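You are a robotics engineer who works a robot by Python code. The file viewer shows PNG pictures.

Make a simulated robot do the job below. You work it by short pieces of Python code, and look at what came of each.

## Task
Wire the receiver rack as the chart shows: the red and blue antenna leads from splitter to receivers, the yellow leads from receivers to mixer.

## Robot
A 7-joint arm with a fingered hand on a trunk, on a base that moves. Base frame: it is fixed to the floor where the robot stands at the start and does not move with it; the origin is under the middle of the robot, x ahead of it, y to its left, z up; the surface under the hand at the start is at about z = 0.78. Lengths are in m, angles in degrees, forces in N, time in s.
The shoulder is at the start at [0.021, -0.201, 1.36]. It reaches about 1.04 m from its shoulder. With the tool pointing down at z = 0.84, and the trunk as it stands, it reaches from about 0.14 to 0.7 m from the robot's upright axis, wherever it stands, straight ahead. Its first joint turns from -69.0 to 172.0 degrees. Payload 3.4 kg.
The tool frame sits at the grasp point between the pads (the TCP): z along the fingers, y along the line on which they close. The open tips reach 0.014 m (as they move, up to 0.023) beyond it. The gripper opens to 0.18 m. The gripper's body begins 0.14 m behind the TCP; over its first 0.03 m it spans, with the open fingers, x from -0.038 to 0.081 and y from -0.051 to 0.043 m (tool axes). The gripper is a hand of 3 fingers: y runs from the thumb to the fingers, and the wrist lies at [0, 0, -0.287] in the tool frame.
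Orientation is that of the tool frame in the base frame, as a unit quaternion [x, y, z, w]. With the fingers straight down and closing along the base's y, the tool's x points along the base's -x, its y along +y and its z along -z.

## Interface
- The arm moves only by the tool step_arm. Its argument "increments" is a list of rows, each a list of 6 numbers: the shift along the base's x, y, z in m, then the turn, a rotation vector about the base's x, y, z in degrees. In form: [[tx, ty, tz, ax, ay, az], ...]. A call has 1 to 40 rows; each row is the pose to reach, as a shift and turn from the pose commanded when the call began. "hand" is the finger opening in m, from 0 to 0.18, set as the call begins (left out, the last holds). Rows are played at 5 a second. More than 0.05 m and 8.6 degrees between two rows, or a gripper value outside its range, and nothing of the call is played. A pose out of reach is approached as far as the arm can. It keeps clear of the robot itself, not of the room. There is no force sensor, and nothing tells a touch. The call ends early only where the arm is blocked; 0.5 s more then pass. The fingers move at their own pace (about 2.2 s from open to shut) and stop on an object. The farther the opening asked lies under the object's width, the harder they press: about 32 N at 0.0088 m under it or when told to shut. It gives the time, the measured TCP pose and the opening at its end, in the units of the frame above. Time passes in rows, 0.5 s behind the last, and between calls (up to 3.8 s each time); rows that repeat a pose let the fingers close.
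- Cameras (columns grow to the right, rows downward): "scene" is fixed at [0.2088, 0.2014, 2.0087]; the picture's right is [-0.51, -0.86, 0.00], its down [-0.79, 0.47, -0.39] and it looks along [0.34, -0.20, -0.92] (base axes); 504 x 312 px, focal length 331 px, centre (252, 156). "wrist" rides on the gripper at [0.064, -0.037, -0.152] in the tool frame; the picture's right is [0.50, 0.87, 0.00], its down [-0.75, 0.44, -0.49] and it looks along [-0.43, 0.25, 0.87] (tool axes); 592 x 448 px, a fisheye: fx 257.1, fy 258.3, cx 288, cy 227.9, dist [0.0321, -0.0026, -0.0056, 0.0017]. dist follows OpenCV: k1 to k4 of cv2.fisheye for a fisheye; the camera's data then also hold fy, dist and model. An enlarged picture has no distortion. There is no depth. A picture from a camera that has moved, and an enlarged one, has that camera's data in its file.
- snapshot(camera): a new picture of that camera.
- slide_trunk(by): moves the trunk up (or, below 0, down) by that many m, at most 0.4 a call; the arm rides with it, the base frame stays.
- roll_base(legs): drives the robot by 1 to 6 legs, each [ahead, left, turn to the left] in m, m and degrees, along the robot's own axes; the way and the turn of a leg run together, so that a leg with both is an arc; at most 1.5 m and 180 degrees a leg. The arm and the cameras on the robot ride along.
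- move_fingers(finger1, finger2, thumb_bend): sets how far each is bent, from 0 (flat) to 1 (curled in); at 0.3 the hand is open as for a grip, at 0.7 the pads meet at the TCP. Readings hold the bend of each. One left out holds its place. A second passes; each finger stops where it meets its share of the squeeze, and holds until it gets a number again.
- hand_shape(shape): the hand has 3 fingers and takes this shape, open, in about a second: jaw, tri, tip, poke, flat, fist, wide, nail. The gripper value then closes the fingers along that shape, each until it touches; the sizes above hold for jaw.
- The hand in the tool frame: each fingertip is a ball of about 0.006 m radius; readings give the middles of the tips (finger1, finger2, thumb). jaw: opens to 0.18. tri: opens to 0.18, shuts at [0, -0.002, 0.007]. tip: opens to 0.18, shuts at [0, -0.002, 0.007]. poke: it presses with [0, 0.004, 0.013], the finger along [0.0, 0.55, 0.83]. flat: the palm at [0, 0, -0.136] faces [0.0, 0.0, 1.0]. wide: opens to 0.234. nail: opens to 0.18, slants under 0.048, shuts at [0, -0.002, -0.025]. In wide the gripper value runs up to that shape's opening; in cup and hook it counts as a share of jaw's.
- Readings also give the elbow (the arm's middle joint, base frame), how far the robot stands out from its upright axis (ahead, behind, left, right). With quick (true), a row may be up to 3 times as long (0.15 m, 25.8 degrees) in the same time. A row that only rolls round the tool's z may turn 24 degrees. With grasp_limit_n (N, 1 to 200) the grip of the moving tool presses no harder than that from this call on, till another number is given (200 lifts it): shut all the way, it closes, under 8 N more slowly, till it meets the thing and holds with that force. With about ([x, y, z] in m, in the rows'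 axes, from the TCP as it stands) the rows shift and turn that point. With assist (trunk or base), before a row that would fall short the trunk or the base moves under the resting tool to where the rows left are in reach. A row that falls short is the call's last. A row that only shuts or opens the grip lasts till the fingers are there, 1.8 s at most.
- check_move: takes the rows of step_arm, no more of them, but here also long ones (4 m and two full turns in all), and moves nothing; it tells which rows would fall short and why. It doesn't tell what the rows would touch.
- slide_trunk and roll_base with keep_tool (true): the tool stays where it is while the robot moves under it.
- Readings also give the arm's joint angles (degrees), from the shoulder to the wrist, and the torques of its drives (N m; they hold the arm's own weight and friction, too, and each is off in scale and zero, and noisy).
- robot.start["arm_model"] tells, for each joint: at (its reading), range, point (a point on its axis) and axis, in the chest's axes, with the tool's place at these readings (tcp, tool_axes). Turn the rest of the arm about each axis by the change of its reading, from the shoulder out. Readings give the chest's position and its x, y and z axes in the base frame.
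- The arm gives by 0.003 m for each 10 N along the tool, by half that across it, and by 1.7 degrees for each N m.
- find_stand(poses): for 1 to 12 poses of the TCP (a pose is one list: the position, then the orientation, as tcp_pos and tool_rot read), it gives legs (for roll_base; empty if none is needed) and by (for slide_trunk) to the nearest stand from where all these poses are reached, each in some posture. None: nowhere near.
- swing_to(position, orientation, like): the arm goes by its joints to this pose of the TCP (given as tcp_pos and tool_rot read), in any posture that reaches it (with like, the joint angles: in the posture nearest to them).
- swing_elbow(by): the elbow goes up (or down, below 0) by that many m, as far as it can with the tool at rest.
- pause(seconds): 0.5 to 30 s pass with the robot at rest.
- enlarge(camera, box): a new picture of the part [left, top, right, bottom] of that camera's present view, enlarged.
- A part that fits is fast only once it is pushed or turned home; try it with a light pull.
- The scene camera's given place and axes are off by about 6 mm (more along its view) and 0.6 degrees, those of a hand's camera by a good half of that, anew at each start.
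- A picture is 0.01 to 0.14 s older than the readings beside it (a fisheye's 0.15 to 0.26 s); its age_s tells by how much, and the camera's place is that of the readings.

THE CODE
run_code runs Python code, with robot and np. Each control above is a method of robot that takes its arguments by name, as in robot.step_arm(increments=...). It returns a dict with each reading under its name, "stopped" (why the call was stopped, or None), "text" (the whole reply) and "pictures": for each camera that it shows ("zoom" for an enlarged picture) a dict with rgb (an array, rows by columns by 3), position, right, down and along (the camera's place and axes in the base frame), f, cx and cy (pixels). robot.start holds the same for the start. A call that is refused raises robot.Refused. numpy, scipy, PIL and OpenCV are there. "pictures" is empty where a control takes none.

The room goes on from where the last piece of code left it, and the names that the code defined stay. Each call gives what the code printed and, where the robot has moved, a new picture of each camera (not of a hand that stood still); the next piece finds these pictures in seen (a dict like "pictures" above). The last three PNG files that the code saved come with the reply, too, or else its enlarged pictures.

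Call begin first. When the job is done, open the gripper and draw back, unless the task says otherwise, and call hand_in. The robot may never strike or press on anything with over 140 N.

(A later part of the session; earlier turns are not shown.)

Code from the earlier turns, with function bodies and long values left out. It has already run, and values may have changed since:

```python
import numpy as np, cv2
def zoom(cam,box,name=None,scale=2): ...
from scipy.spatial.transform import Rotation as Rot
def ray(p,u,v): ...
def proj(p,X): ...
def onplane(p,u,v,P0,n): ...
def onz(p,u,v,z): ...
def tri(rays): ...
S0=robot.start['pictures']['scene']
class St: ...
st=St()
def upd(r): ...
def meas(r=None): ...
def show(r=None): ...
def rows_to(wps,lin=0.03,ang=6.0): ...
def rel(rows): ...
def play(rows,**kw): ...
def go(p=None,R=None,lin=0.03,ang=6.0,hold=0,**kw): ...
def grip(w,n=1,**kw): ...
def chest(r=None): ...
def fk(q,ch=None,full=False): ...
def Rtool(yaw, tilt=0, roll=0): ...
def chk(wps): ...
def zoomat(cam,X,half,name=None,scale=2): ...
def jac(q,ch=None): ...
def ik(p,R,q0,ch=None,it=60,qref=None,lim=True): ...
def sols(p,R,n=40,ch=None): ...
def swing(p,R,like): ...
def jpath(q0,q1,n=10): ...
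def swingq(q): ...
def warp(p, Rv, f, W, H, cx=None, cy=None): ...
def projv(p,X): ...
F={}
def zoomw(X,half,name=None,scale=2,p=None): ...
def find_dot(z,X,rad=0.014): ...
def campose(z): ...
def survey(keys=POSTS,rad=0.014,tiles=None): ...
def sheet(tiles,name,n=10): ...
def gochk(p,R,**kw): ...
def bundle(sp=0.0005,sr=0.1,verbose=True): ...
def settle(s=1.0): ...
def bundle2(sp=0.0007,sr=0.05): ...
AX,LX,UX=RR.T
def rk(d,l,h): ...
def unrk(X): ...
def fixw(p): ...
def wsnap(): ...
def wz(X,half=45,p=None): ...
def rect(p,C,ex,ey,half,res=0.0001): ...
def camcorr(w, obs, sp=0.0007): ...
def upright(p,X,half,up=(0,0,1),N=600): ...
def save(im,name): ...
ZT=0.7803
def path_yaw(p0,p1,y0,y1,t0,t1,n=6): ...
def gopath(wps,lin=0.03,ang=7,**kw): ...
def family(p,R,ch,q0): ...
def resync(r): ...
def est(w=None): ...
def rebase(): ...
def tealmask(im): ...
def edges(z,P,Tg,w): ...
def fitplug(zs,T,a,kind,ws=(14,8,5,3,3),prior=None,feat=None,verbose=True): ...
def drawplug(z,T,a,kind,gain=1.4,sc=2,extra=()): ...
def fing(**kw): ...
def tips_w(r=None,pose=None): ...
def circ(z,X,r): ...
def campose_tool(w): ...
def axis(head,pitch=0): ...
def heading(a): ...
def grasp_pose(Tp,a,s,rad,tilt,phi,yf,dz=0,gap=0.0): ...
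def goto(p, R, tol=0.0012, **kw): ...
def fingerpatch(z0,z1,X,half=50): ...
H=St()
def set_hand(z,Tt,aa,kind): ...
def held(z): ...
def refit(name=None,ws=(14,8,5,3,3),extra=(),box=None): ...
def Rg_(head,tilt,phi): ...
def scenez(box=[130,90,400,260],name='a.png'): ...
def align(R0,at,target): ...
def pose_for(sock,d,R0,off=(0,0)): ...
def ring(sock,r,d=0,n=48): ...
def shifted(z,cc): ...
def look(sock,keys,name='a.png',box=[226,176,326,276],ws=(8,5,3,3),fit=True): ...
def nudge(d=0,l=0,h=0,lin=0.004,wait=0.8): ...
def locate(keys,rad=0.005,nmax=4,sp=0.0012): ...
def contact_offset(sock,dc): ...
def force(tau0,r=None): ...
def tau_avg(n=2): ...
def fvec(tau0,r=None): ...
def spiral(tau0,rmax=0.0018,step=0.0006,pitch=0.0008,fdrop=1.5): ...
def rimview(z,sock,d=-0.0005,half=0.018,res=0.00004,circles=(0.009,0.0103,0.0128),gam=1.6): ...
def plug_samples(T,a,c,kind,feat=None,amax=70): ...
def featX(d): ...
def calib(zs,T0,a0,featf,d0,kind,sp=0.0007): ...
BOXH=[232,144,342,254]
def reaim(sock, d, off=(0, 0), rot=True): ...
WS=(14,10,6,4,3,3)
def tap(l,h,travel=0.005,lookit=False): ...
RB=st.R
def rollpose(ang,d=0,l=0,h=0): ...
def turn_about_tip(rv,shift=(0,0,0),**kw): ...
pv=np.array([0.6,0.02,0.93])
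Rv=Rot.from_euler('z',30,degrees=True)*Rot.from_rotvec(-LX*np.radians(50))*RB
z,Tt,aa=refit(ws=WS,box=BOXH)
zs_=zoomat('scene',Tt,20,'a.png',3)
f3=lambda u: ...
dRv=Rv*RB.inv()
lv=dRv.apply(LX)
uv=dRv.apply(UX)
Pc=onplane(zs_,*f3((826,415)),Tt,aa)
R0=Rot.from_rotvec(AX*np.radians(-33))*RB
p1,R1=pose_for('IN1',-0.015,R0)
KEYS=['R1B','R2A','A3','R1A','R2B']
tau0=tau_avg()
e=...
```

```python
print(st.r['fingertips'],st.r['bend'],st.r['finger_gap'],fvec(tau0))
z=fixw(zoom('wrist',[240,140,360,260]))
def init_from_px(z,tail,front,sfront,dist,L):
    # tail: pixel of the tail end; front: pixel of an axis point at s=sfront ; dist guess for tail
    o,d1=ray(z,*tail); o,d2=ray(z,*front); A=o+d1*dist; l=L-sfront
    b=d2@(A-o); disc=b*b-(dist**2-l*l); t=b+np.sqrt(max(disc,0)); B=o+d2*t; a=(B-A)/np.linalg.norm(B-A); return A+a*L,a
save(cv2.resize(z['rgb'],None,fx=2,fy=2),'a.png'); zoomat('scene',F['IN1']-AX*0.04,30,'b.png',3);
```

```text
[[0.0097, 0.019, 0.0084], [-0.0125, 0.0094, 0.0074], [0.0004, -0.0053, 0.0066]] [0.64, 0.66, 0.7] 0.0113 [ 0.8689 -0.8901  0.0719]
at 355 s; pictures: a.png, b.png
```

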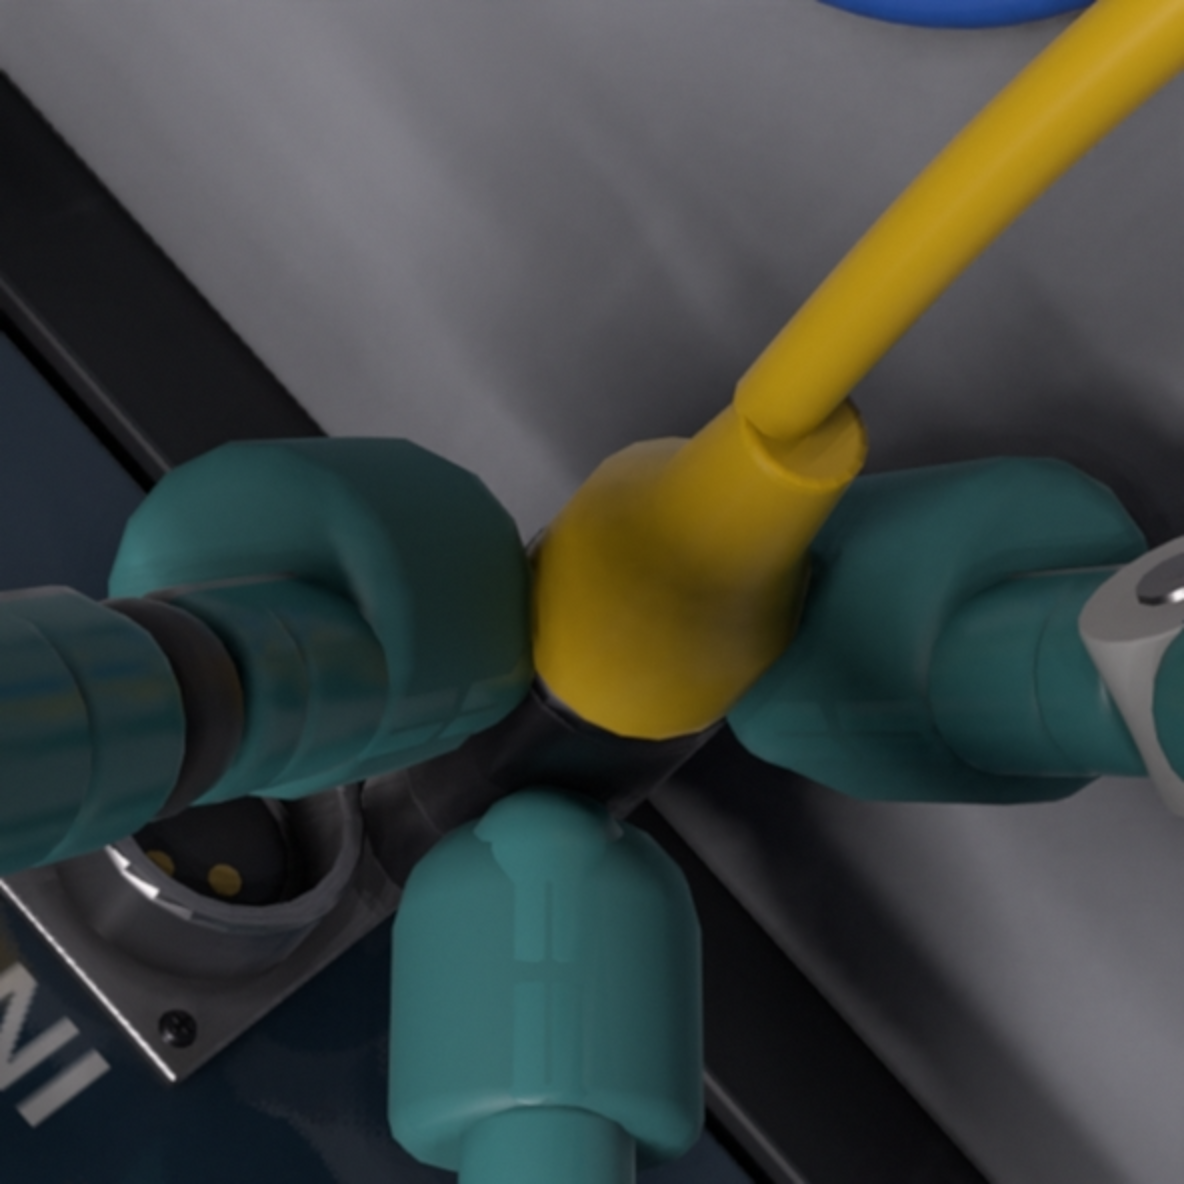

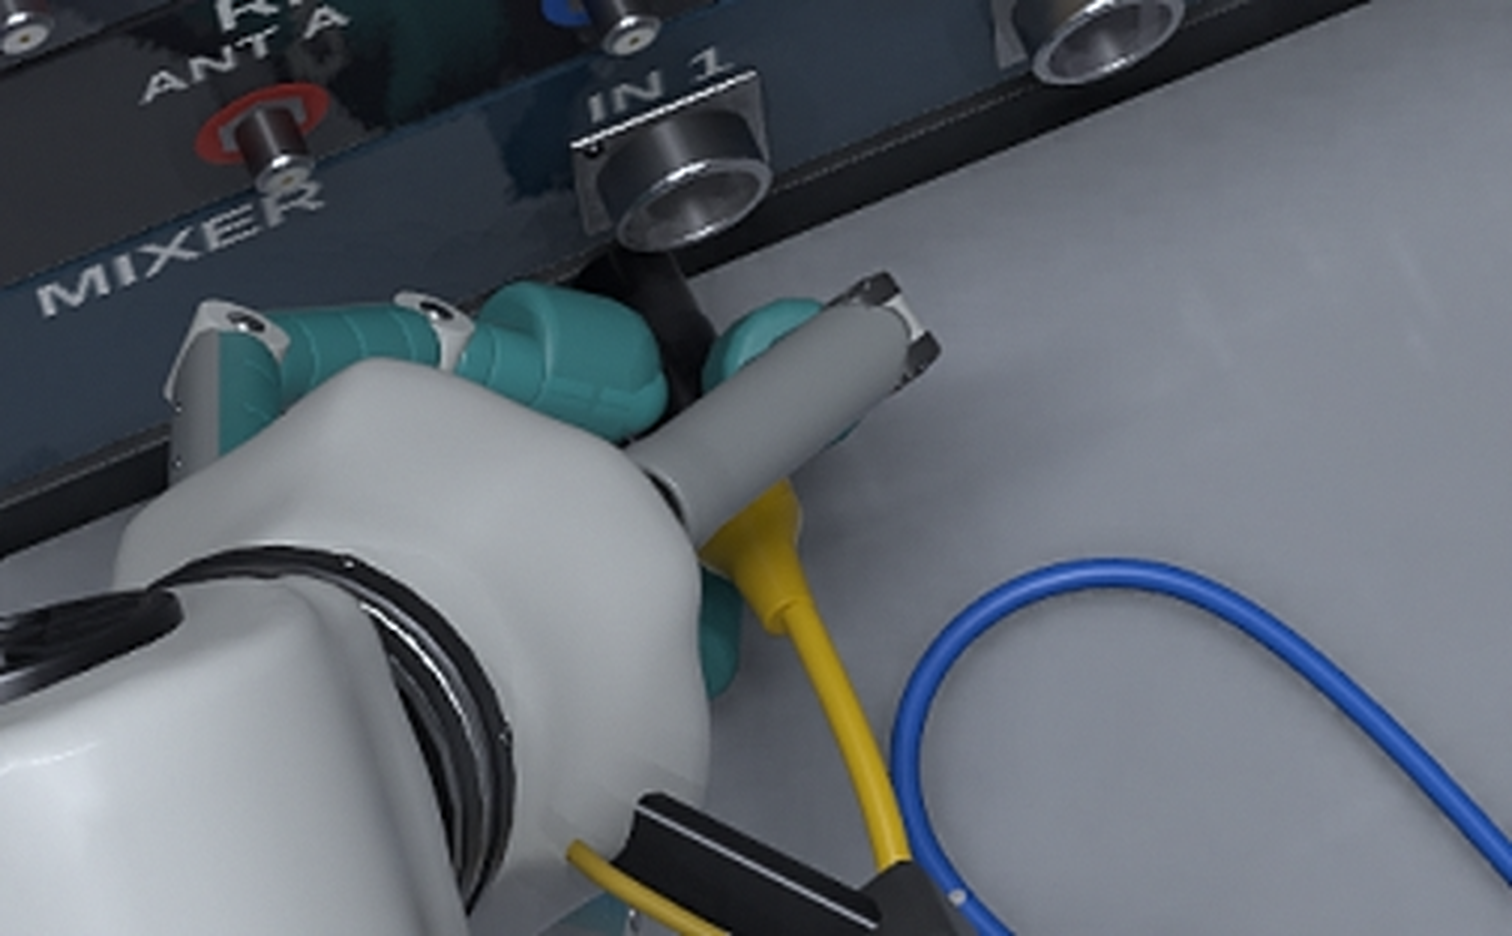

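```python
go(st.p-AX*0.05,lin=0.005); settle(); print(st.r['fingertips'],st.r['bend'],st.r['finger_gap'])
z=fixw(zoom('wrist',[240,140,360,260]))
Tt,aa=init_from_px(z,(400,213),(318,322),0.043,0.135,0.072)
Tt,aa=fitplug([z],Tt,aa,'X',ws=(40,30,20,14,10,6,4,3,3)); set_hand(z,Tt,aa,'X'); print(H.Tt*1000,H.at)
save(drawplug(z,Tt,aa,'X'),'a.png')
```

```text
[[0.0104, 0.0178, 0.0092], [-0.0117, 0.007, 0.0084], [-0.0001, -0.0063, 0.0085]] [0.64, 0.67, 0.7] 0.0113
fit tip [0.6678 0.0187 0.8065] head -10.6 pitch -16.9 n 63 med 0.5 sd [0.72 0.12 0.48 0.1  0.15]
[-23.3639   7.0687  40.5306] [-0.734   0.0572  0.6767]
at 358 s; pictures: scene, wrist, a.png
```

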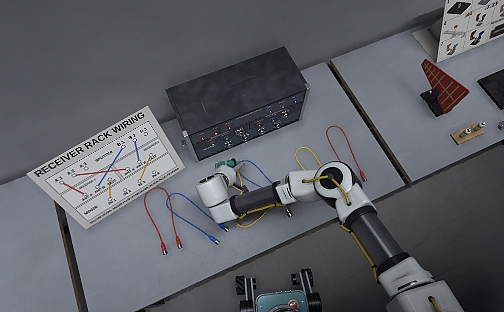

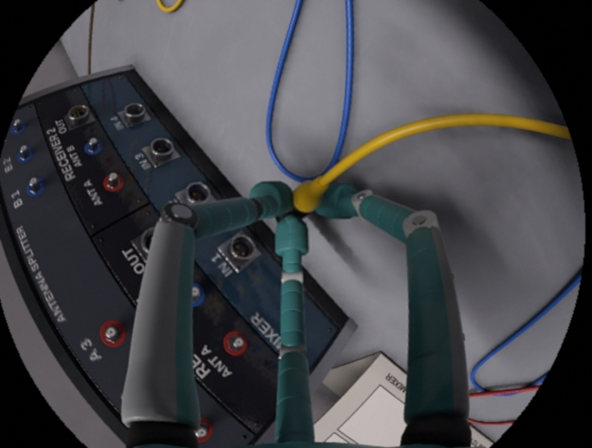

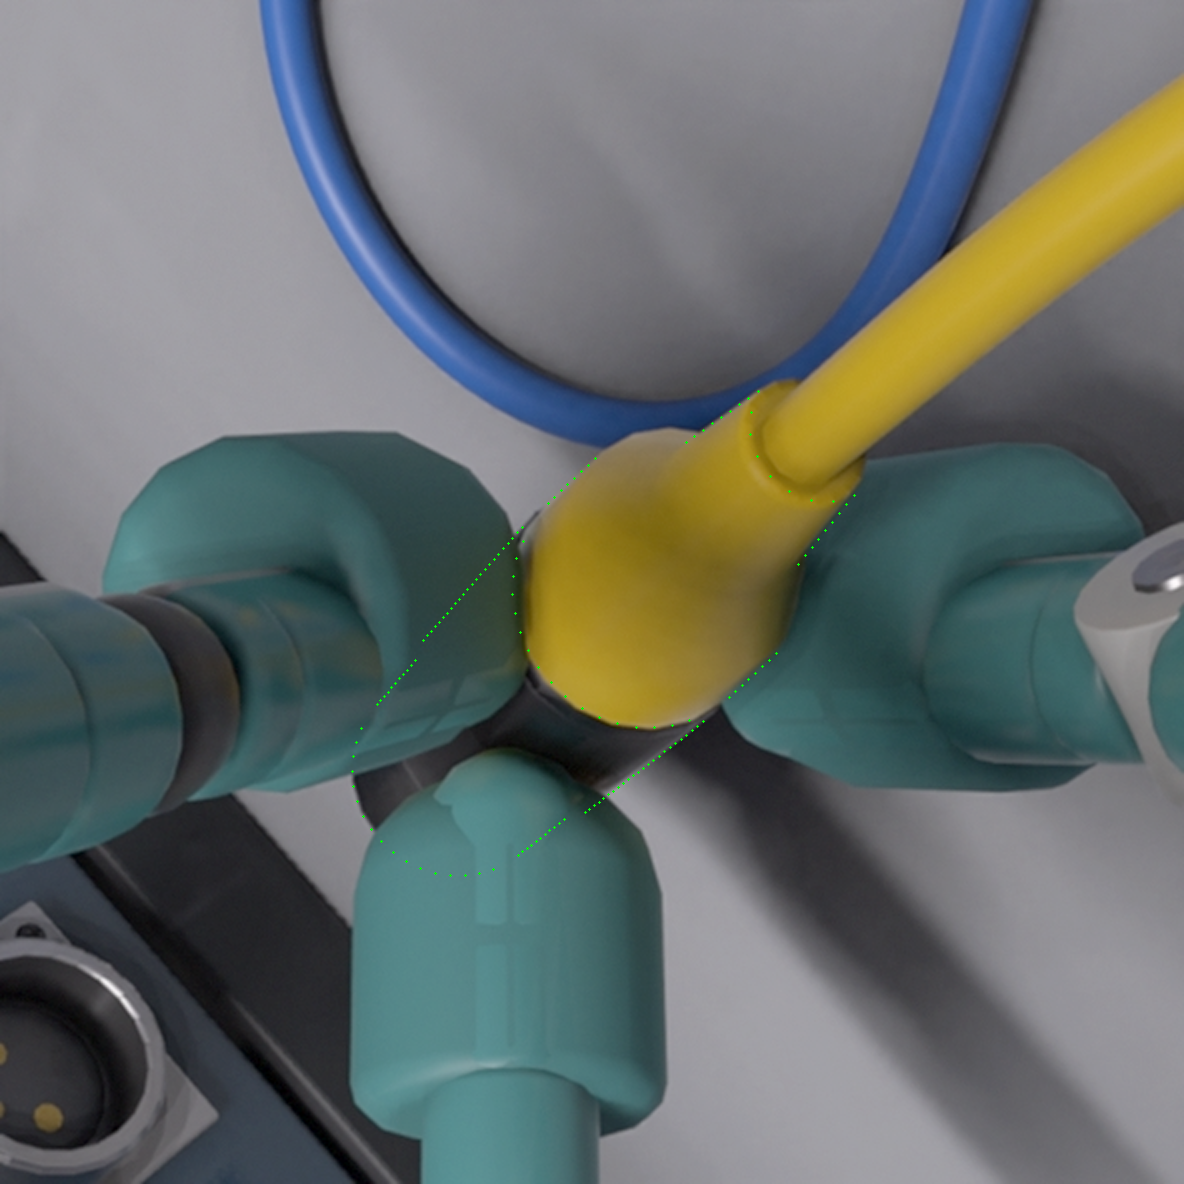

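```python
def plug_R(head,pitch,Rref,roll=0):
    # hand orientation that puts the held plug at (head,pitch); Rref gives the roll reference (plug level, up = z)
    R0=align(Rref,H.at,axis(heading(Rref.apply(H.at))))
    h0=heading(R0.apply(H.at))
    R0=Rot.from_rotvec(axis(h0)*np.radians(roll))*R0
    return Rot.from_euler('z',head,degrees=True)*Rot.from_euler('y',-pitch,degrees=True)*Rot.from_euler('z',-h0,degrees=True)*R0
def faceview(Tt,aa,lv,uv,name,cam='scene',z=None):
    z=z or zoomat('scene',Tt,20)
    im=rect(z,Tt,lv,-uv,0.028,0.00006); im=(255*(im/255.0)**(1/1.8)).astype(np.uint8); save(im,name); return z
Rref=Rot.from_rotvec(AX*np.radians(33))*st.R
Rv=plug_R(30,38,Rref); 
gopath([(st.p+[-0.01,0,0.04],st.R),([0.6,0.03,0.93],Rv)],lin=0.015,ang=5); settle(); show()
z,Tt,aa=refit('b.png',ws=(20,)+WS,box=[240,140,360,260])
lv=axis(120); uv=np.cross(axis(30,38),lv)
zs_=faceview(Tt,aa,lv,uv,'a.png')
```

```text
t 364.9 pos [0.5997 0.0313 0.9318] dp [-0.3  1.3  1.8] drot [-0.    0.22  0.01] gap 0.0075 stop None 
  q [56.3, 34.4, -98.3, 84.8, -110.9, -18.7, 90.4] tau [18.13, 0.92, 6.9, 4.41, 0.62, -0.89, 0.03]
fit tip [0.6173 0.0416 0.9339] head 32.2 pitch 27.6 n 51 med 0.63 sd [0.95 0.55 0.79 0.19 0.32]
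  in tool: tip [-6.5  1.4 20.2] axis [-0.599  0.071  0.798] moved [ 16.9  -5.6 -20.3] turned 10.4
at 365 s; pictures: scene, wrist, b.png, a.png
```

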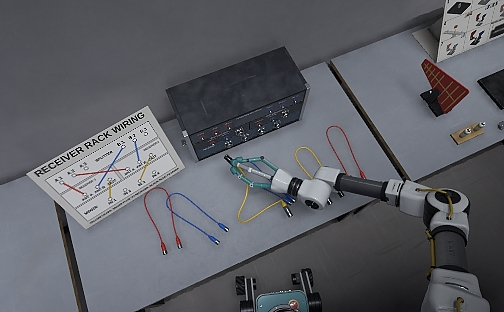

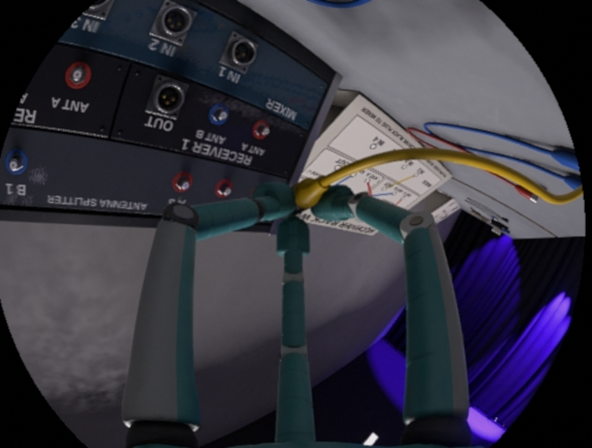

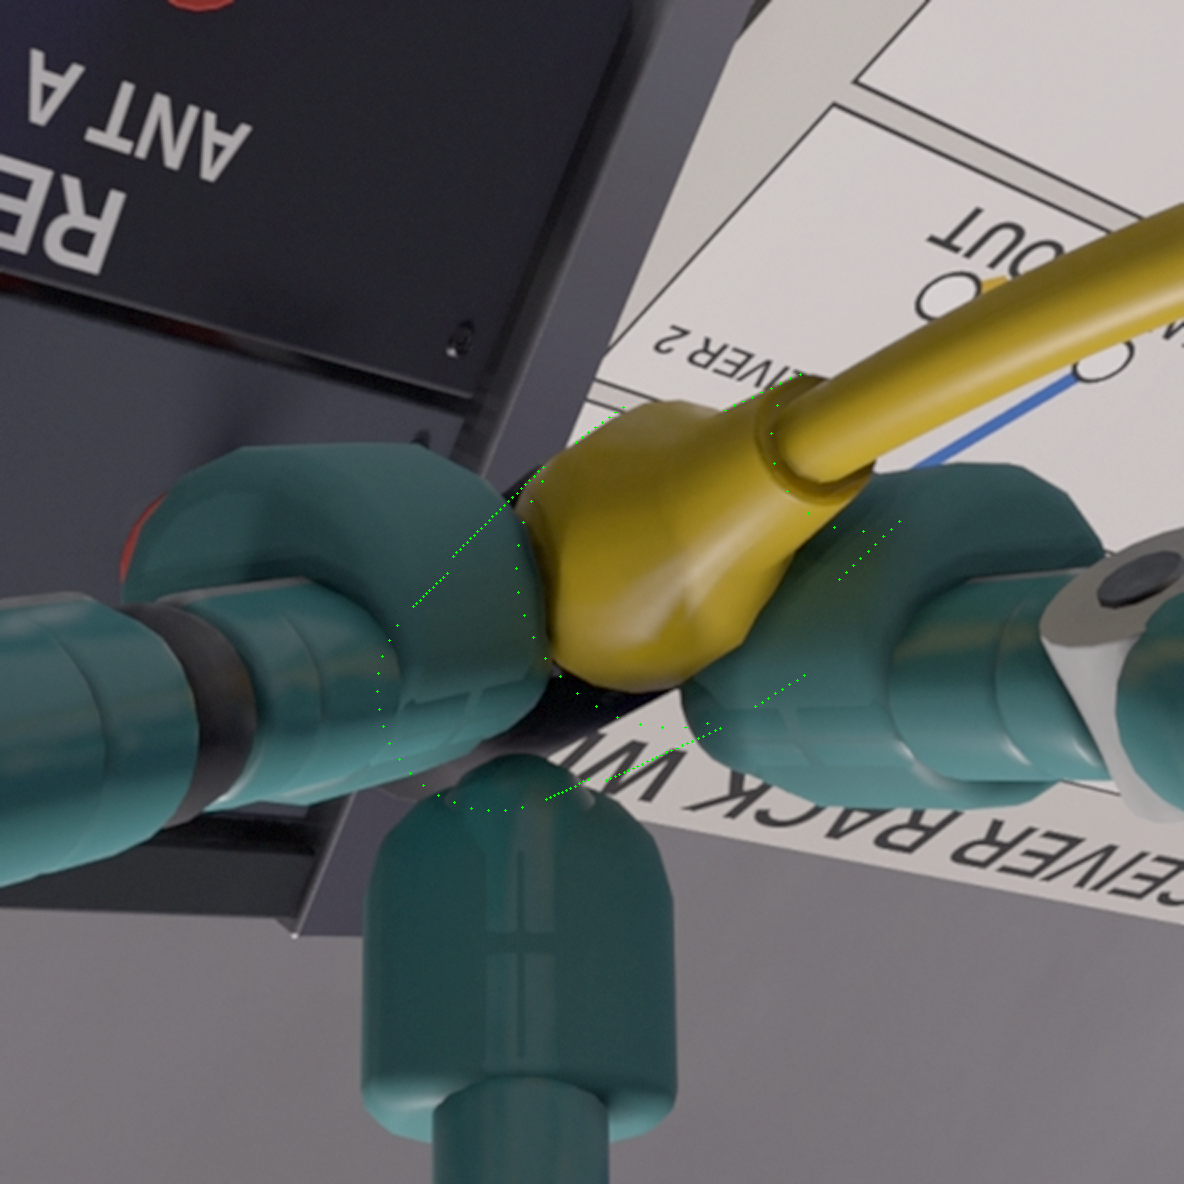

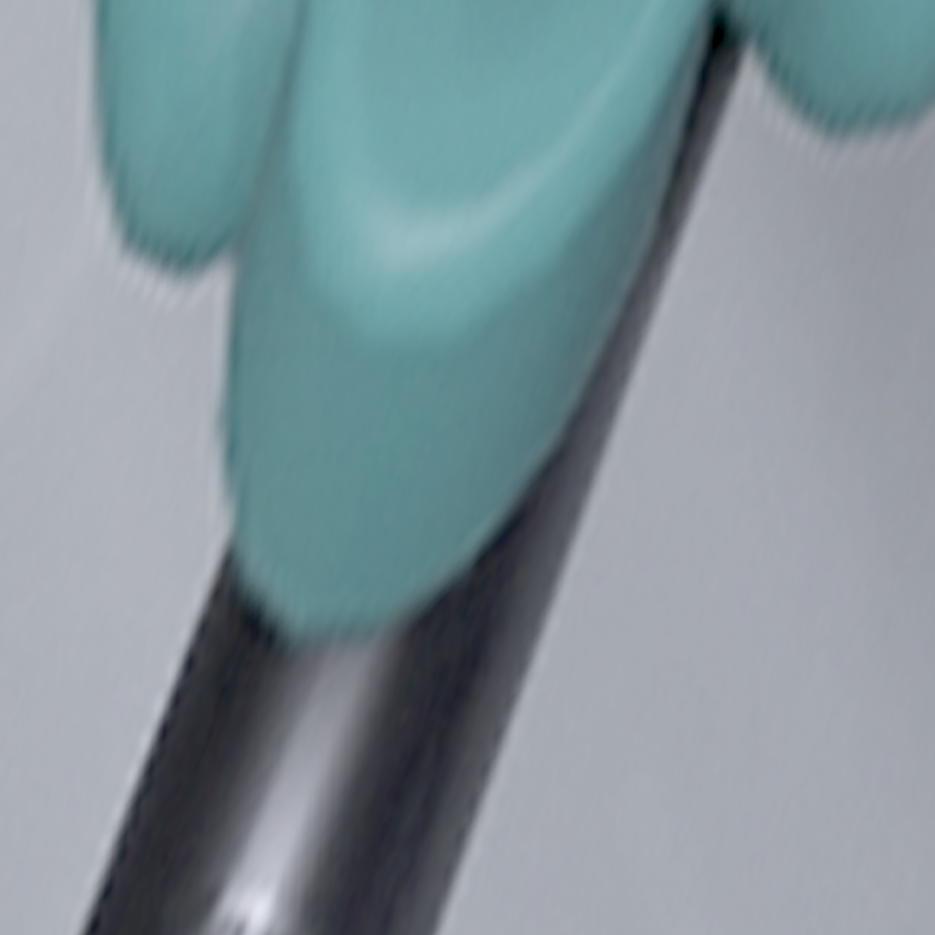

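```python
r=play(rows_to([([0.6,0.07,0.85],Rtool(0,48)),([0.6,0.08,0.808],Rtool(-6.5,43))],0.03,8)); show(); print(r['finger_gap'],r['fingertips'])
robot.snapshot(camera='wrist')
zoom('wrist',[200,120,400,320],'a.png');
```

```text
t 368.2 pos [0.6008 0.0811 0.8078] dp [ 0.8  1.1 -0.2] drot [ 0.17 -0.12 -0.2 ] gap 0.007 stop None 
  q [56.2, 9.2, -111.0, 91.9, 5.9, -66.8, 6.8] tau [17.6, -3.33, 6.47, 4.62, -1.02, -0.03, -0.02]
0.007 [[0.0079, 0.0156, 0.0089], [-0.0115, 0.0069, 0.0072], [0.0002, -0.0039, 0.0065]]
at 368 s; pictures: scene, wrist, a.png
```

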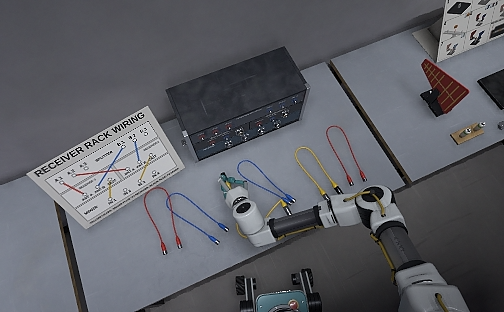

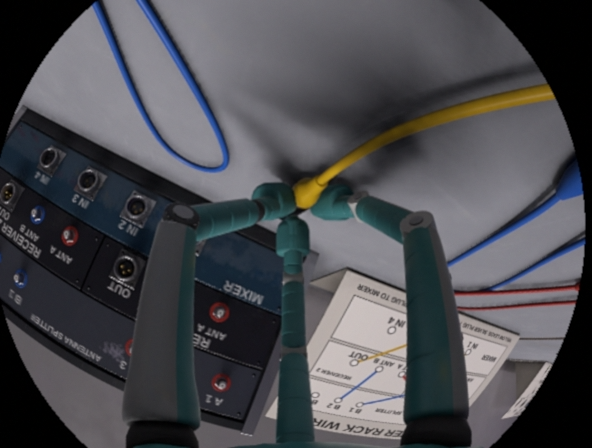

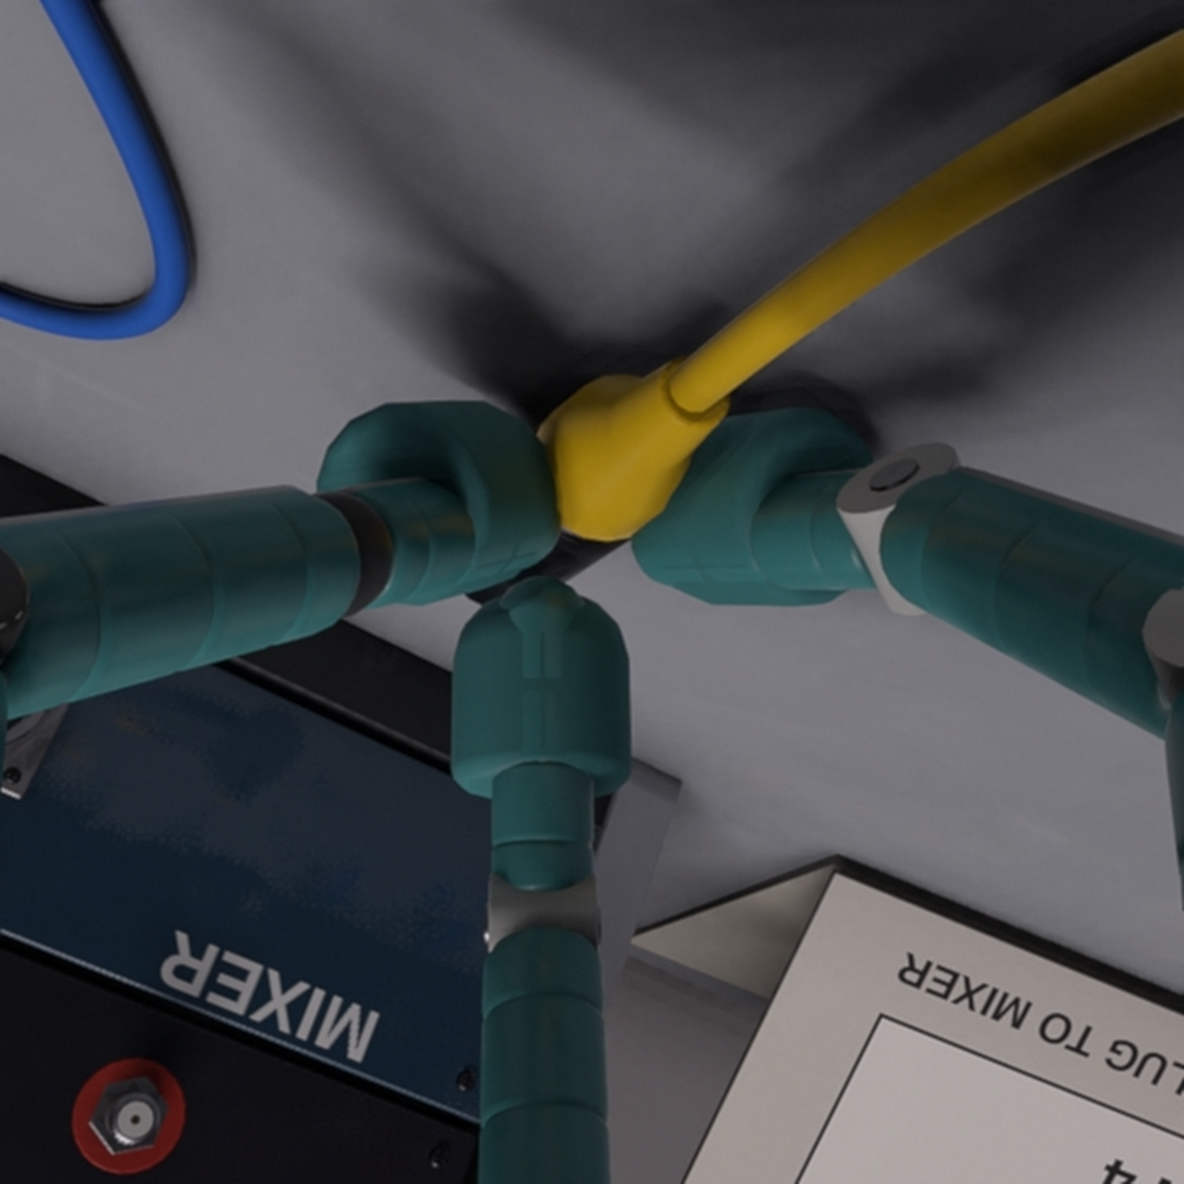

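```python
fing(thumb_bend=0.6); settle(0.5)
go(st.p+[0,0.003,0.03],lin=0.008); go([0.61,0.06,0.86],Rtool(-6.5,15),hand=0.07); settle(); show()
scenez();
```

```text
bend [0.66, 0.67, 0.6] gap 0.0306 tips [[7.9, 15.6, 8.9], [-11.5, 6.9, 7.2], [0.1, -29.0, 7.4]]
t 373.3 pos [0.6097 0.0611 0.8605] dp [-0.3  1.1  0.5] drot [ 0.32 -0.09 -0.39] gap 0.0692 stop None 
  q [69.3, 5.2, -98.9, 87.6, 54.5, -73.5, -18.4] tau [20.56, -2.85, 7.35, 3.09, -0.99, 0.04, 0.06]
at 373 s; pictures: scene, wrist, a.png
```

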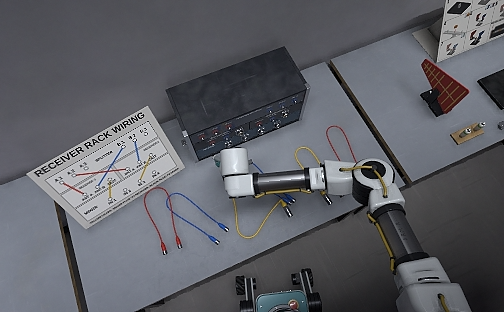

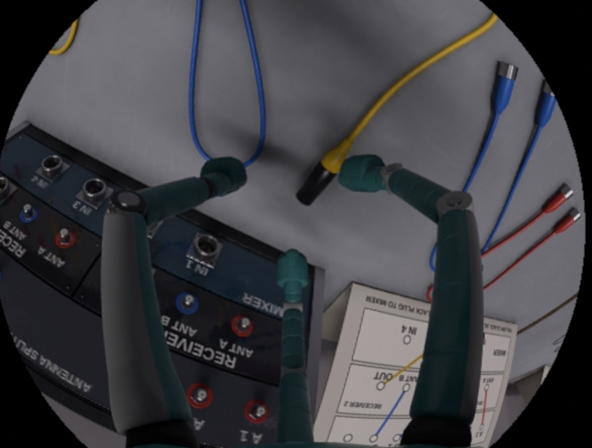

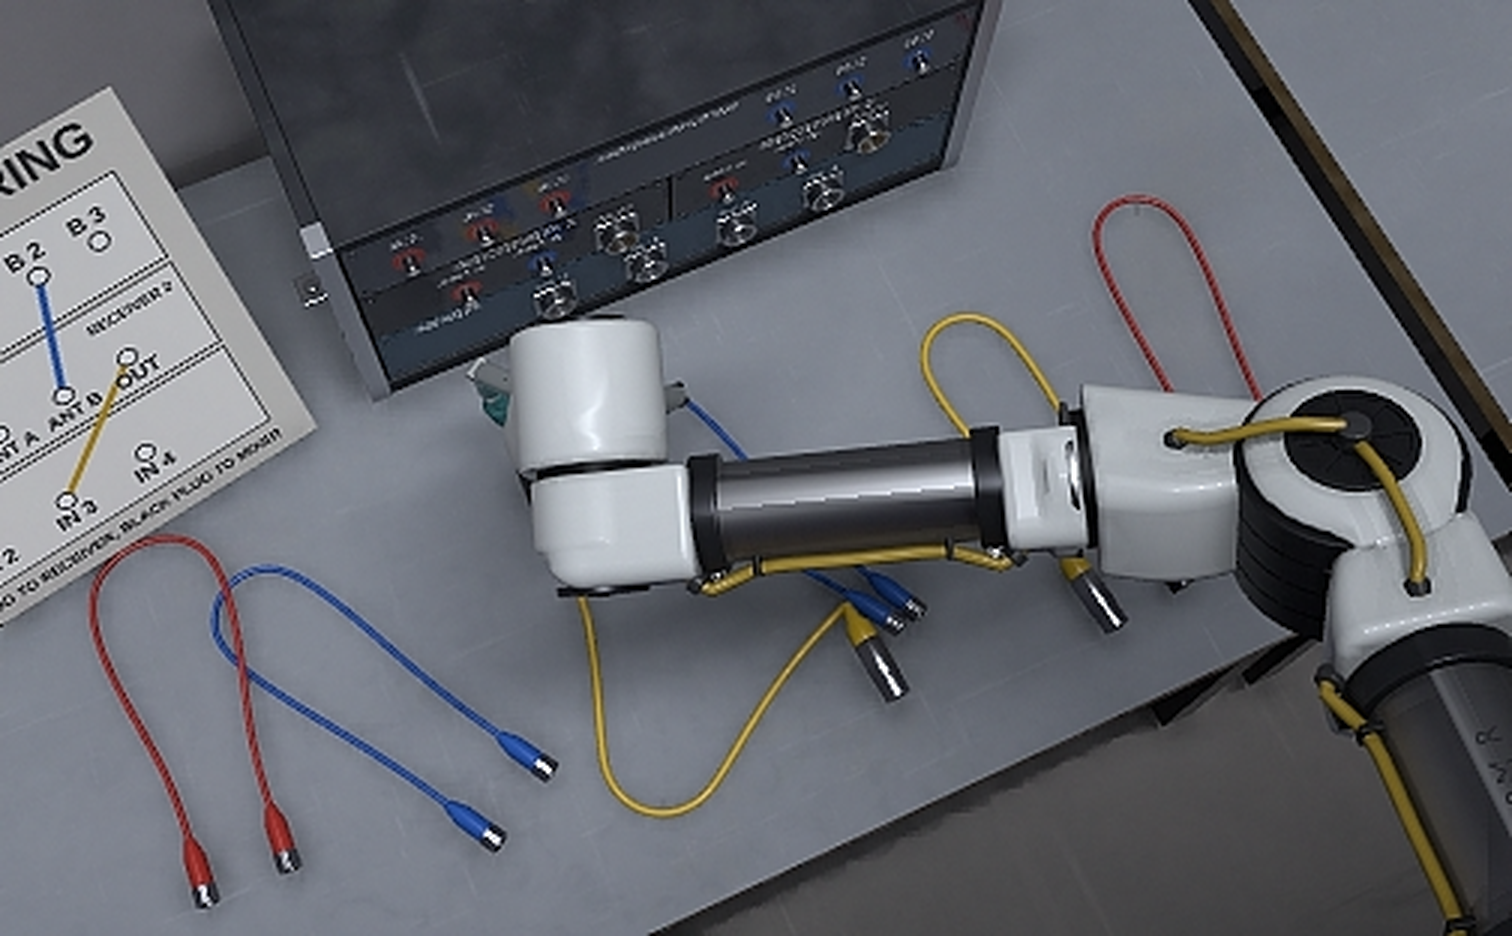

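```python
def find_on_table(kind,tip_px,tail_px,w=None,name='a.png',half=42):
    w=w or wsnap(); h=ZT+(0.0093 if kind=='X' else 0.0073)
    A=onz(w,*tip_px,h); B=onz(w,*tail_px,h); a=(A-B)/np.linalg.norm(A-B); L=0.072 if kind=='X' else 0.044
    T0=(A+B)/2+a*L/2
    return refit_table(kind,T0,a,name,half,w,ws=(30,20,14,10,6,4,3,3))
def refit_table(kind,T0,a,name='a.png',half=42,w=None,ws=(14,10,6,4,3,3)):
    w=w or wsnap(); h=ZT+(0.0093 if kind=='X' else 0.0073); L=0.072 if kind=='X' else 0.044
    z=wz(T0-a*L/2,half,w)
    Tt,aa=fitplug([z],T0,a,kind,ws=ws,prior=lambda T,a:[(T[2]-h)*1000*2,a[2]*60])
    if name: save(drawplug(z,Tt,aa,kind),name)
    return Tt,aa
Tb,ab=find_on_table('X',(303,199),(349,140))
wps=path_yaw(st.p,[0.58,0.075,0.86],-6.5,-185,15,15)
gopath([([0.58,0.06,0.88],st.R)]+wps[1:],hand=0.09); settle(); show()
Tb,ab=refit_table('X',Tb,ab,'b.png'); print(wsnap()['position'])
zf=wz(Tb,25); faceview(Tb,ab,np.cross([0,0,1],ab),np.array([0,0,1.]),'c.png',z=zf);
```

```text
fit tip [0.6462 0.0779 0.7886] head -7.2 pitch -0.6 n 138 med 0.34 sd [0.18 0.06 0.22 0.04 0.11]
t 381.1 pos [0.5812 0.0778 0.8603] dp [1.2 2.8 0.3] drot [ 0.13  0.18 -0.22] gap 0.0894 stop None 
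  q [60.1, -17.1, -68.4, 45.1, 57.7, -101.0, 128.0] tau [21.55, -5.62, 3.63, 6.53, -0.76, -0.15, 0.08]
fit tip [0.6462 0.0781 0.7889] head -7.1 pitch 0.6 n 139 med 0.35 sd [0.1  0.06 0.34 0.03 0.14]
[0.6813 0.1045 0.9862]
at 381 s; pictures: scene, wrist, a.png, b.png, c.png
```

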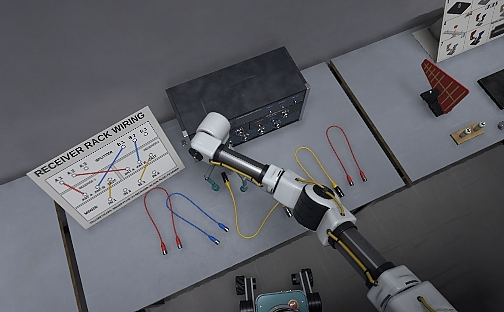

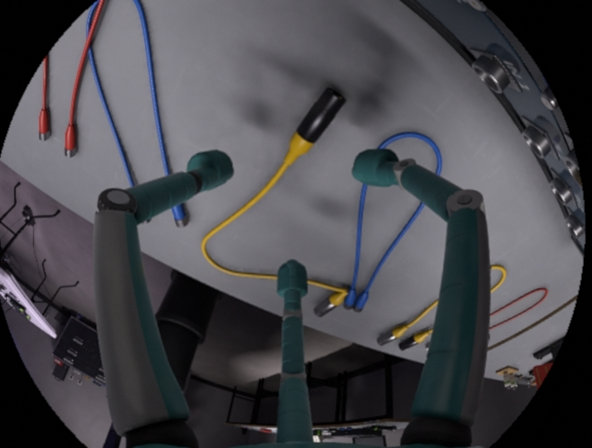

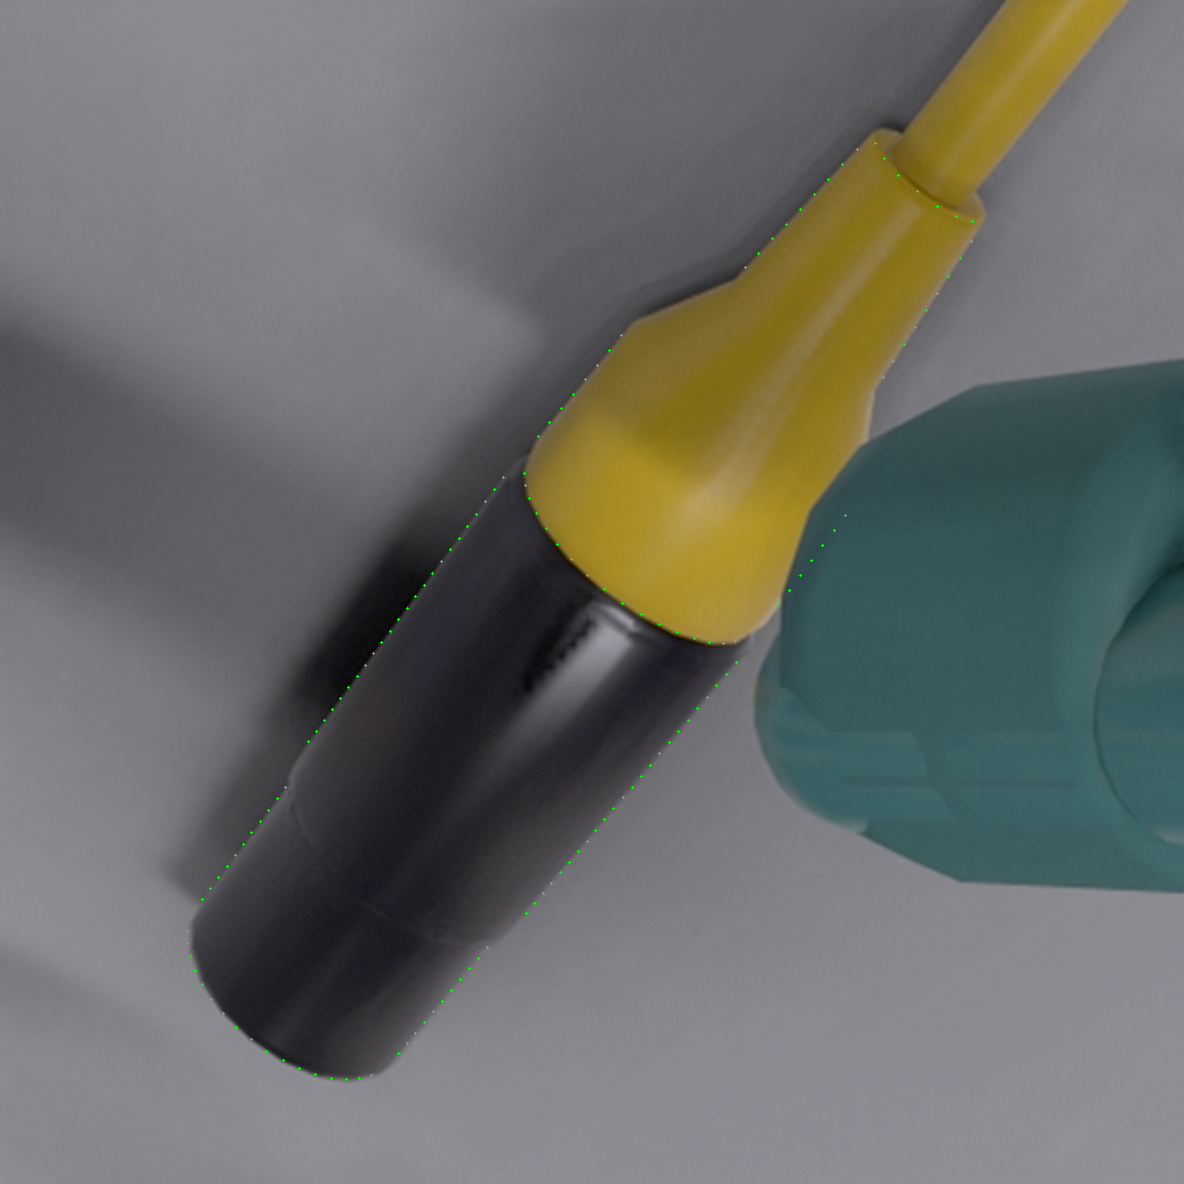

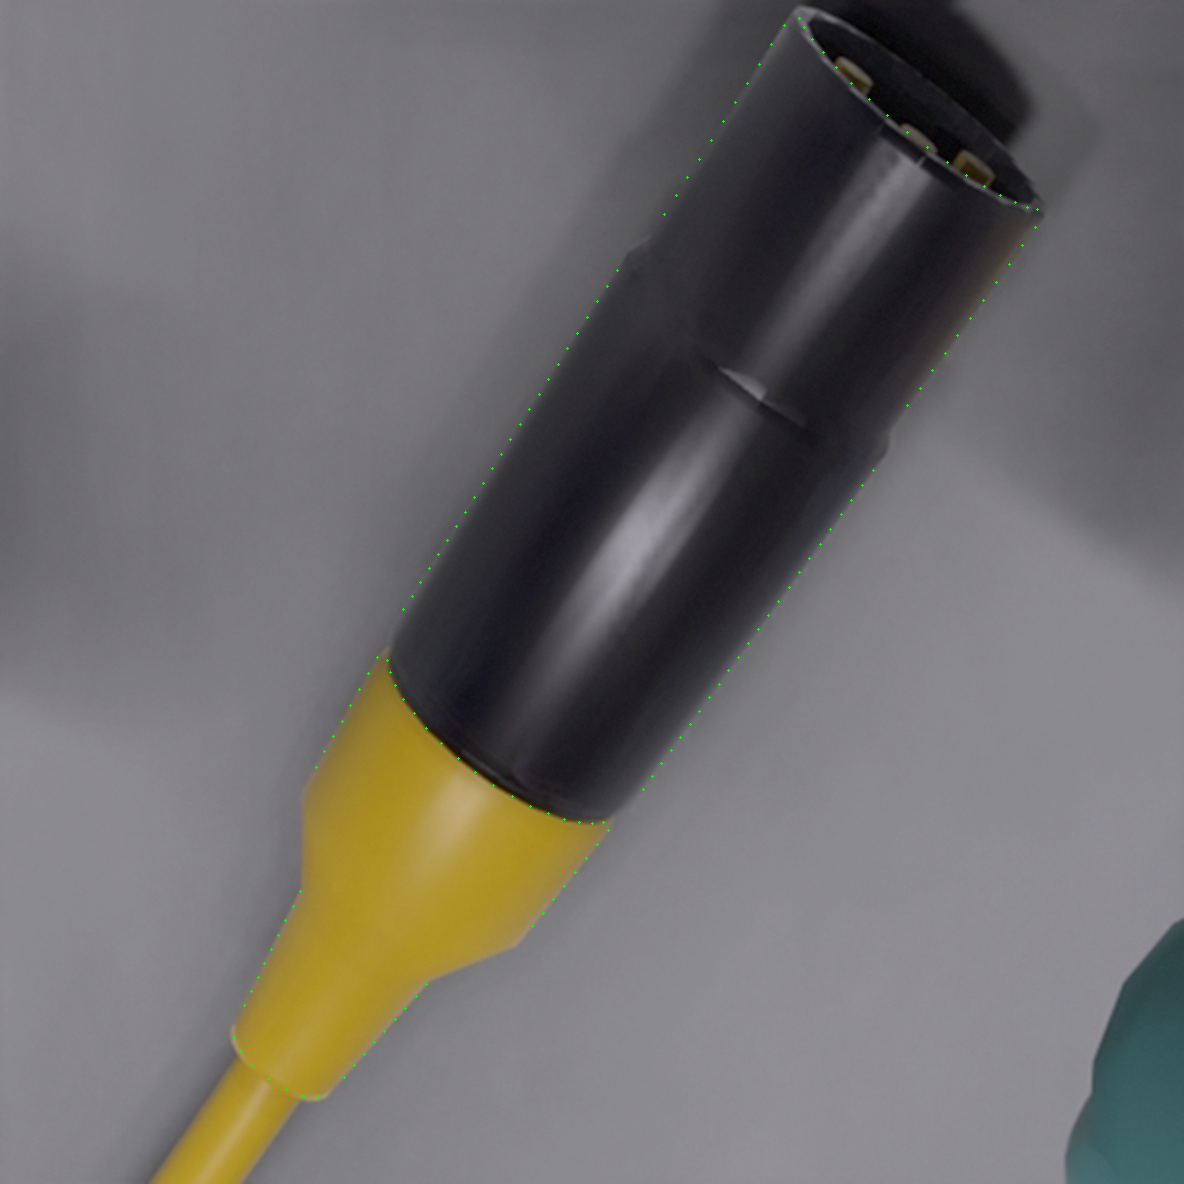

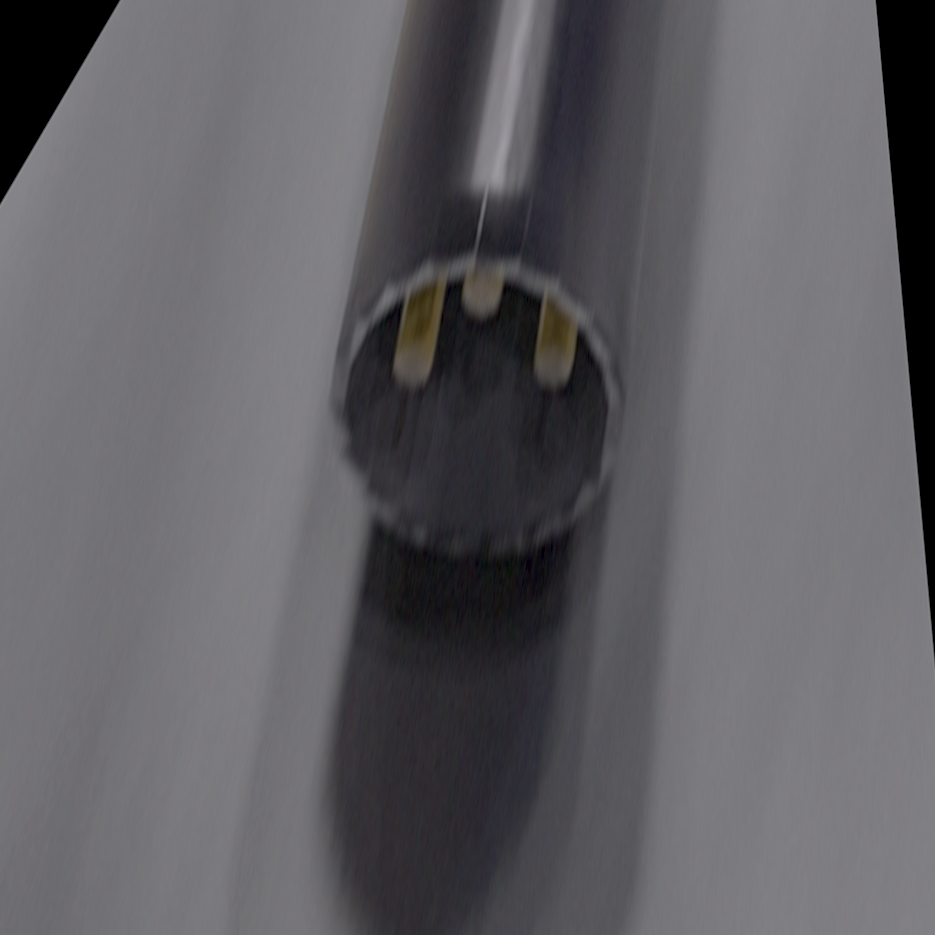

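```python
def prepos(Tp,a,kind,s,tilt,phi,bf,bt,gap=0.002,dz=0.001,verbose=True):
    rad=0.0096 if kind=='X' else 0.007; yf=0.5*(0.096-0.225*(bf-0.3))+0.0003
    Tp=np.array([Tp[0],Tp[1],ZT+(0.0096 if kind=='X' else 0.0075)])
    return grasp_pose(Tp,a,s,rad,tilt,phi,yf,dz=dz,gap=gap)
wps=path_yaw([0.58,0.075,0.87],[0.6,0.08,0.85],-185,-7,15,19)
gopath(wps,grasp_limit_n=15)
fing(finger1=0.67,finger2=0.67,thumb_bend=0.57)
pg,Rg=prepos(Tb,ab,'X',0.040,19,3,0.67,0.57,gap=0.003)
goto(pg+[0,0,0.02],Rg); rebase(); 
Tb,ab=refit_table('X',Tb,ab,None)
pg,Rg=prepos(Tb,ab,'X',0.040,19,3,0.67,0.57,gap=0.003)
goto(pg+[0,0,0.004],Rg,lin=0.008)
def rel_check(Tp,a,kind,name='a.png',box=BOXH):
    z=fixw(zoom('wrist',box)); Tt,aa=fitplug([z],Tp,a,kind,ws=(20,)+WS,prior=lambda T,a:[(T[2]-Tp[2])*1000,a[2]*60]); set_hand(z,Tt,aa,kind)
    tw=tips_w(pose=campose_tool(z)); l=np.cross([0,0,1],aa); l/=np.linalg.norm(l)
    print('  tips (s,l,h) mm:',[((np.array([-(t-Tt)@aa,(t-Tt)@l,(t-Tt)@np.cross(aa,l)]))*1000).round(1).tolist() for t in tw])
    if name: save(drawplug(z,Tt,aa,kind,extra=sum([circ(z,X,0.006) for X in tw],[])),name)
    return Tt,aa
Tb,ab=rel_check(Tb,ab,'X'); show()
```

```text
bend [0.67, 0.67, 0.56] gap 0.0314 tips [[12.2, 6.7, 6.7], [-12.2, 7.0, 7.5], [0.5, -37.6, 6.4]]
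fit tip [0.6469 0.0778 0.7882] head -7.2 pitch -0.4 n 138 med 0.29 sd [0.2  0.03 0.17 0.03 0.07]
fit tip [0.6467 0.0781 0.7882] head -7.2 pitch -0.3 n 142 med 0.32 sd [0.24 0.04 0.19 0.03 0.08]
  tips (s,l,h) mm: [[50.3, 19.2, 4.5], [29.8, 17.2, 12.3], [41.1, -25.7, 6.7]]
t 392.5 pos [0.6062 0.0961 0.8026] dp [-0.0058  1.5498 -0.0058] drot [ 0.25  0.03 -0.38] gap 0.0315 stop None 
  q [67.0, 2.6, -107.3, 84.7, 48.0, -63.5, -9.8] tau [19.35, -3.44, 6.85, 3.04, -1.03, 0.03, 0.07]
at 392 s; pictures: scene, wrist, a.png
```

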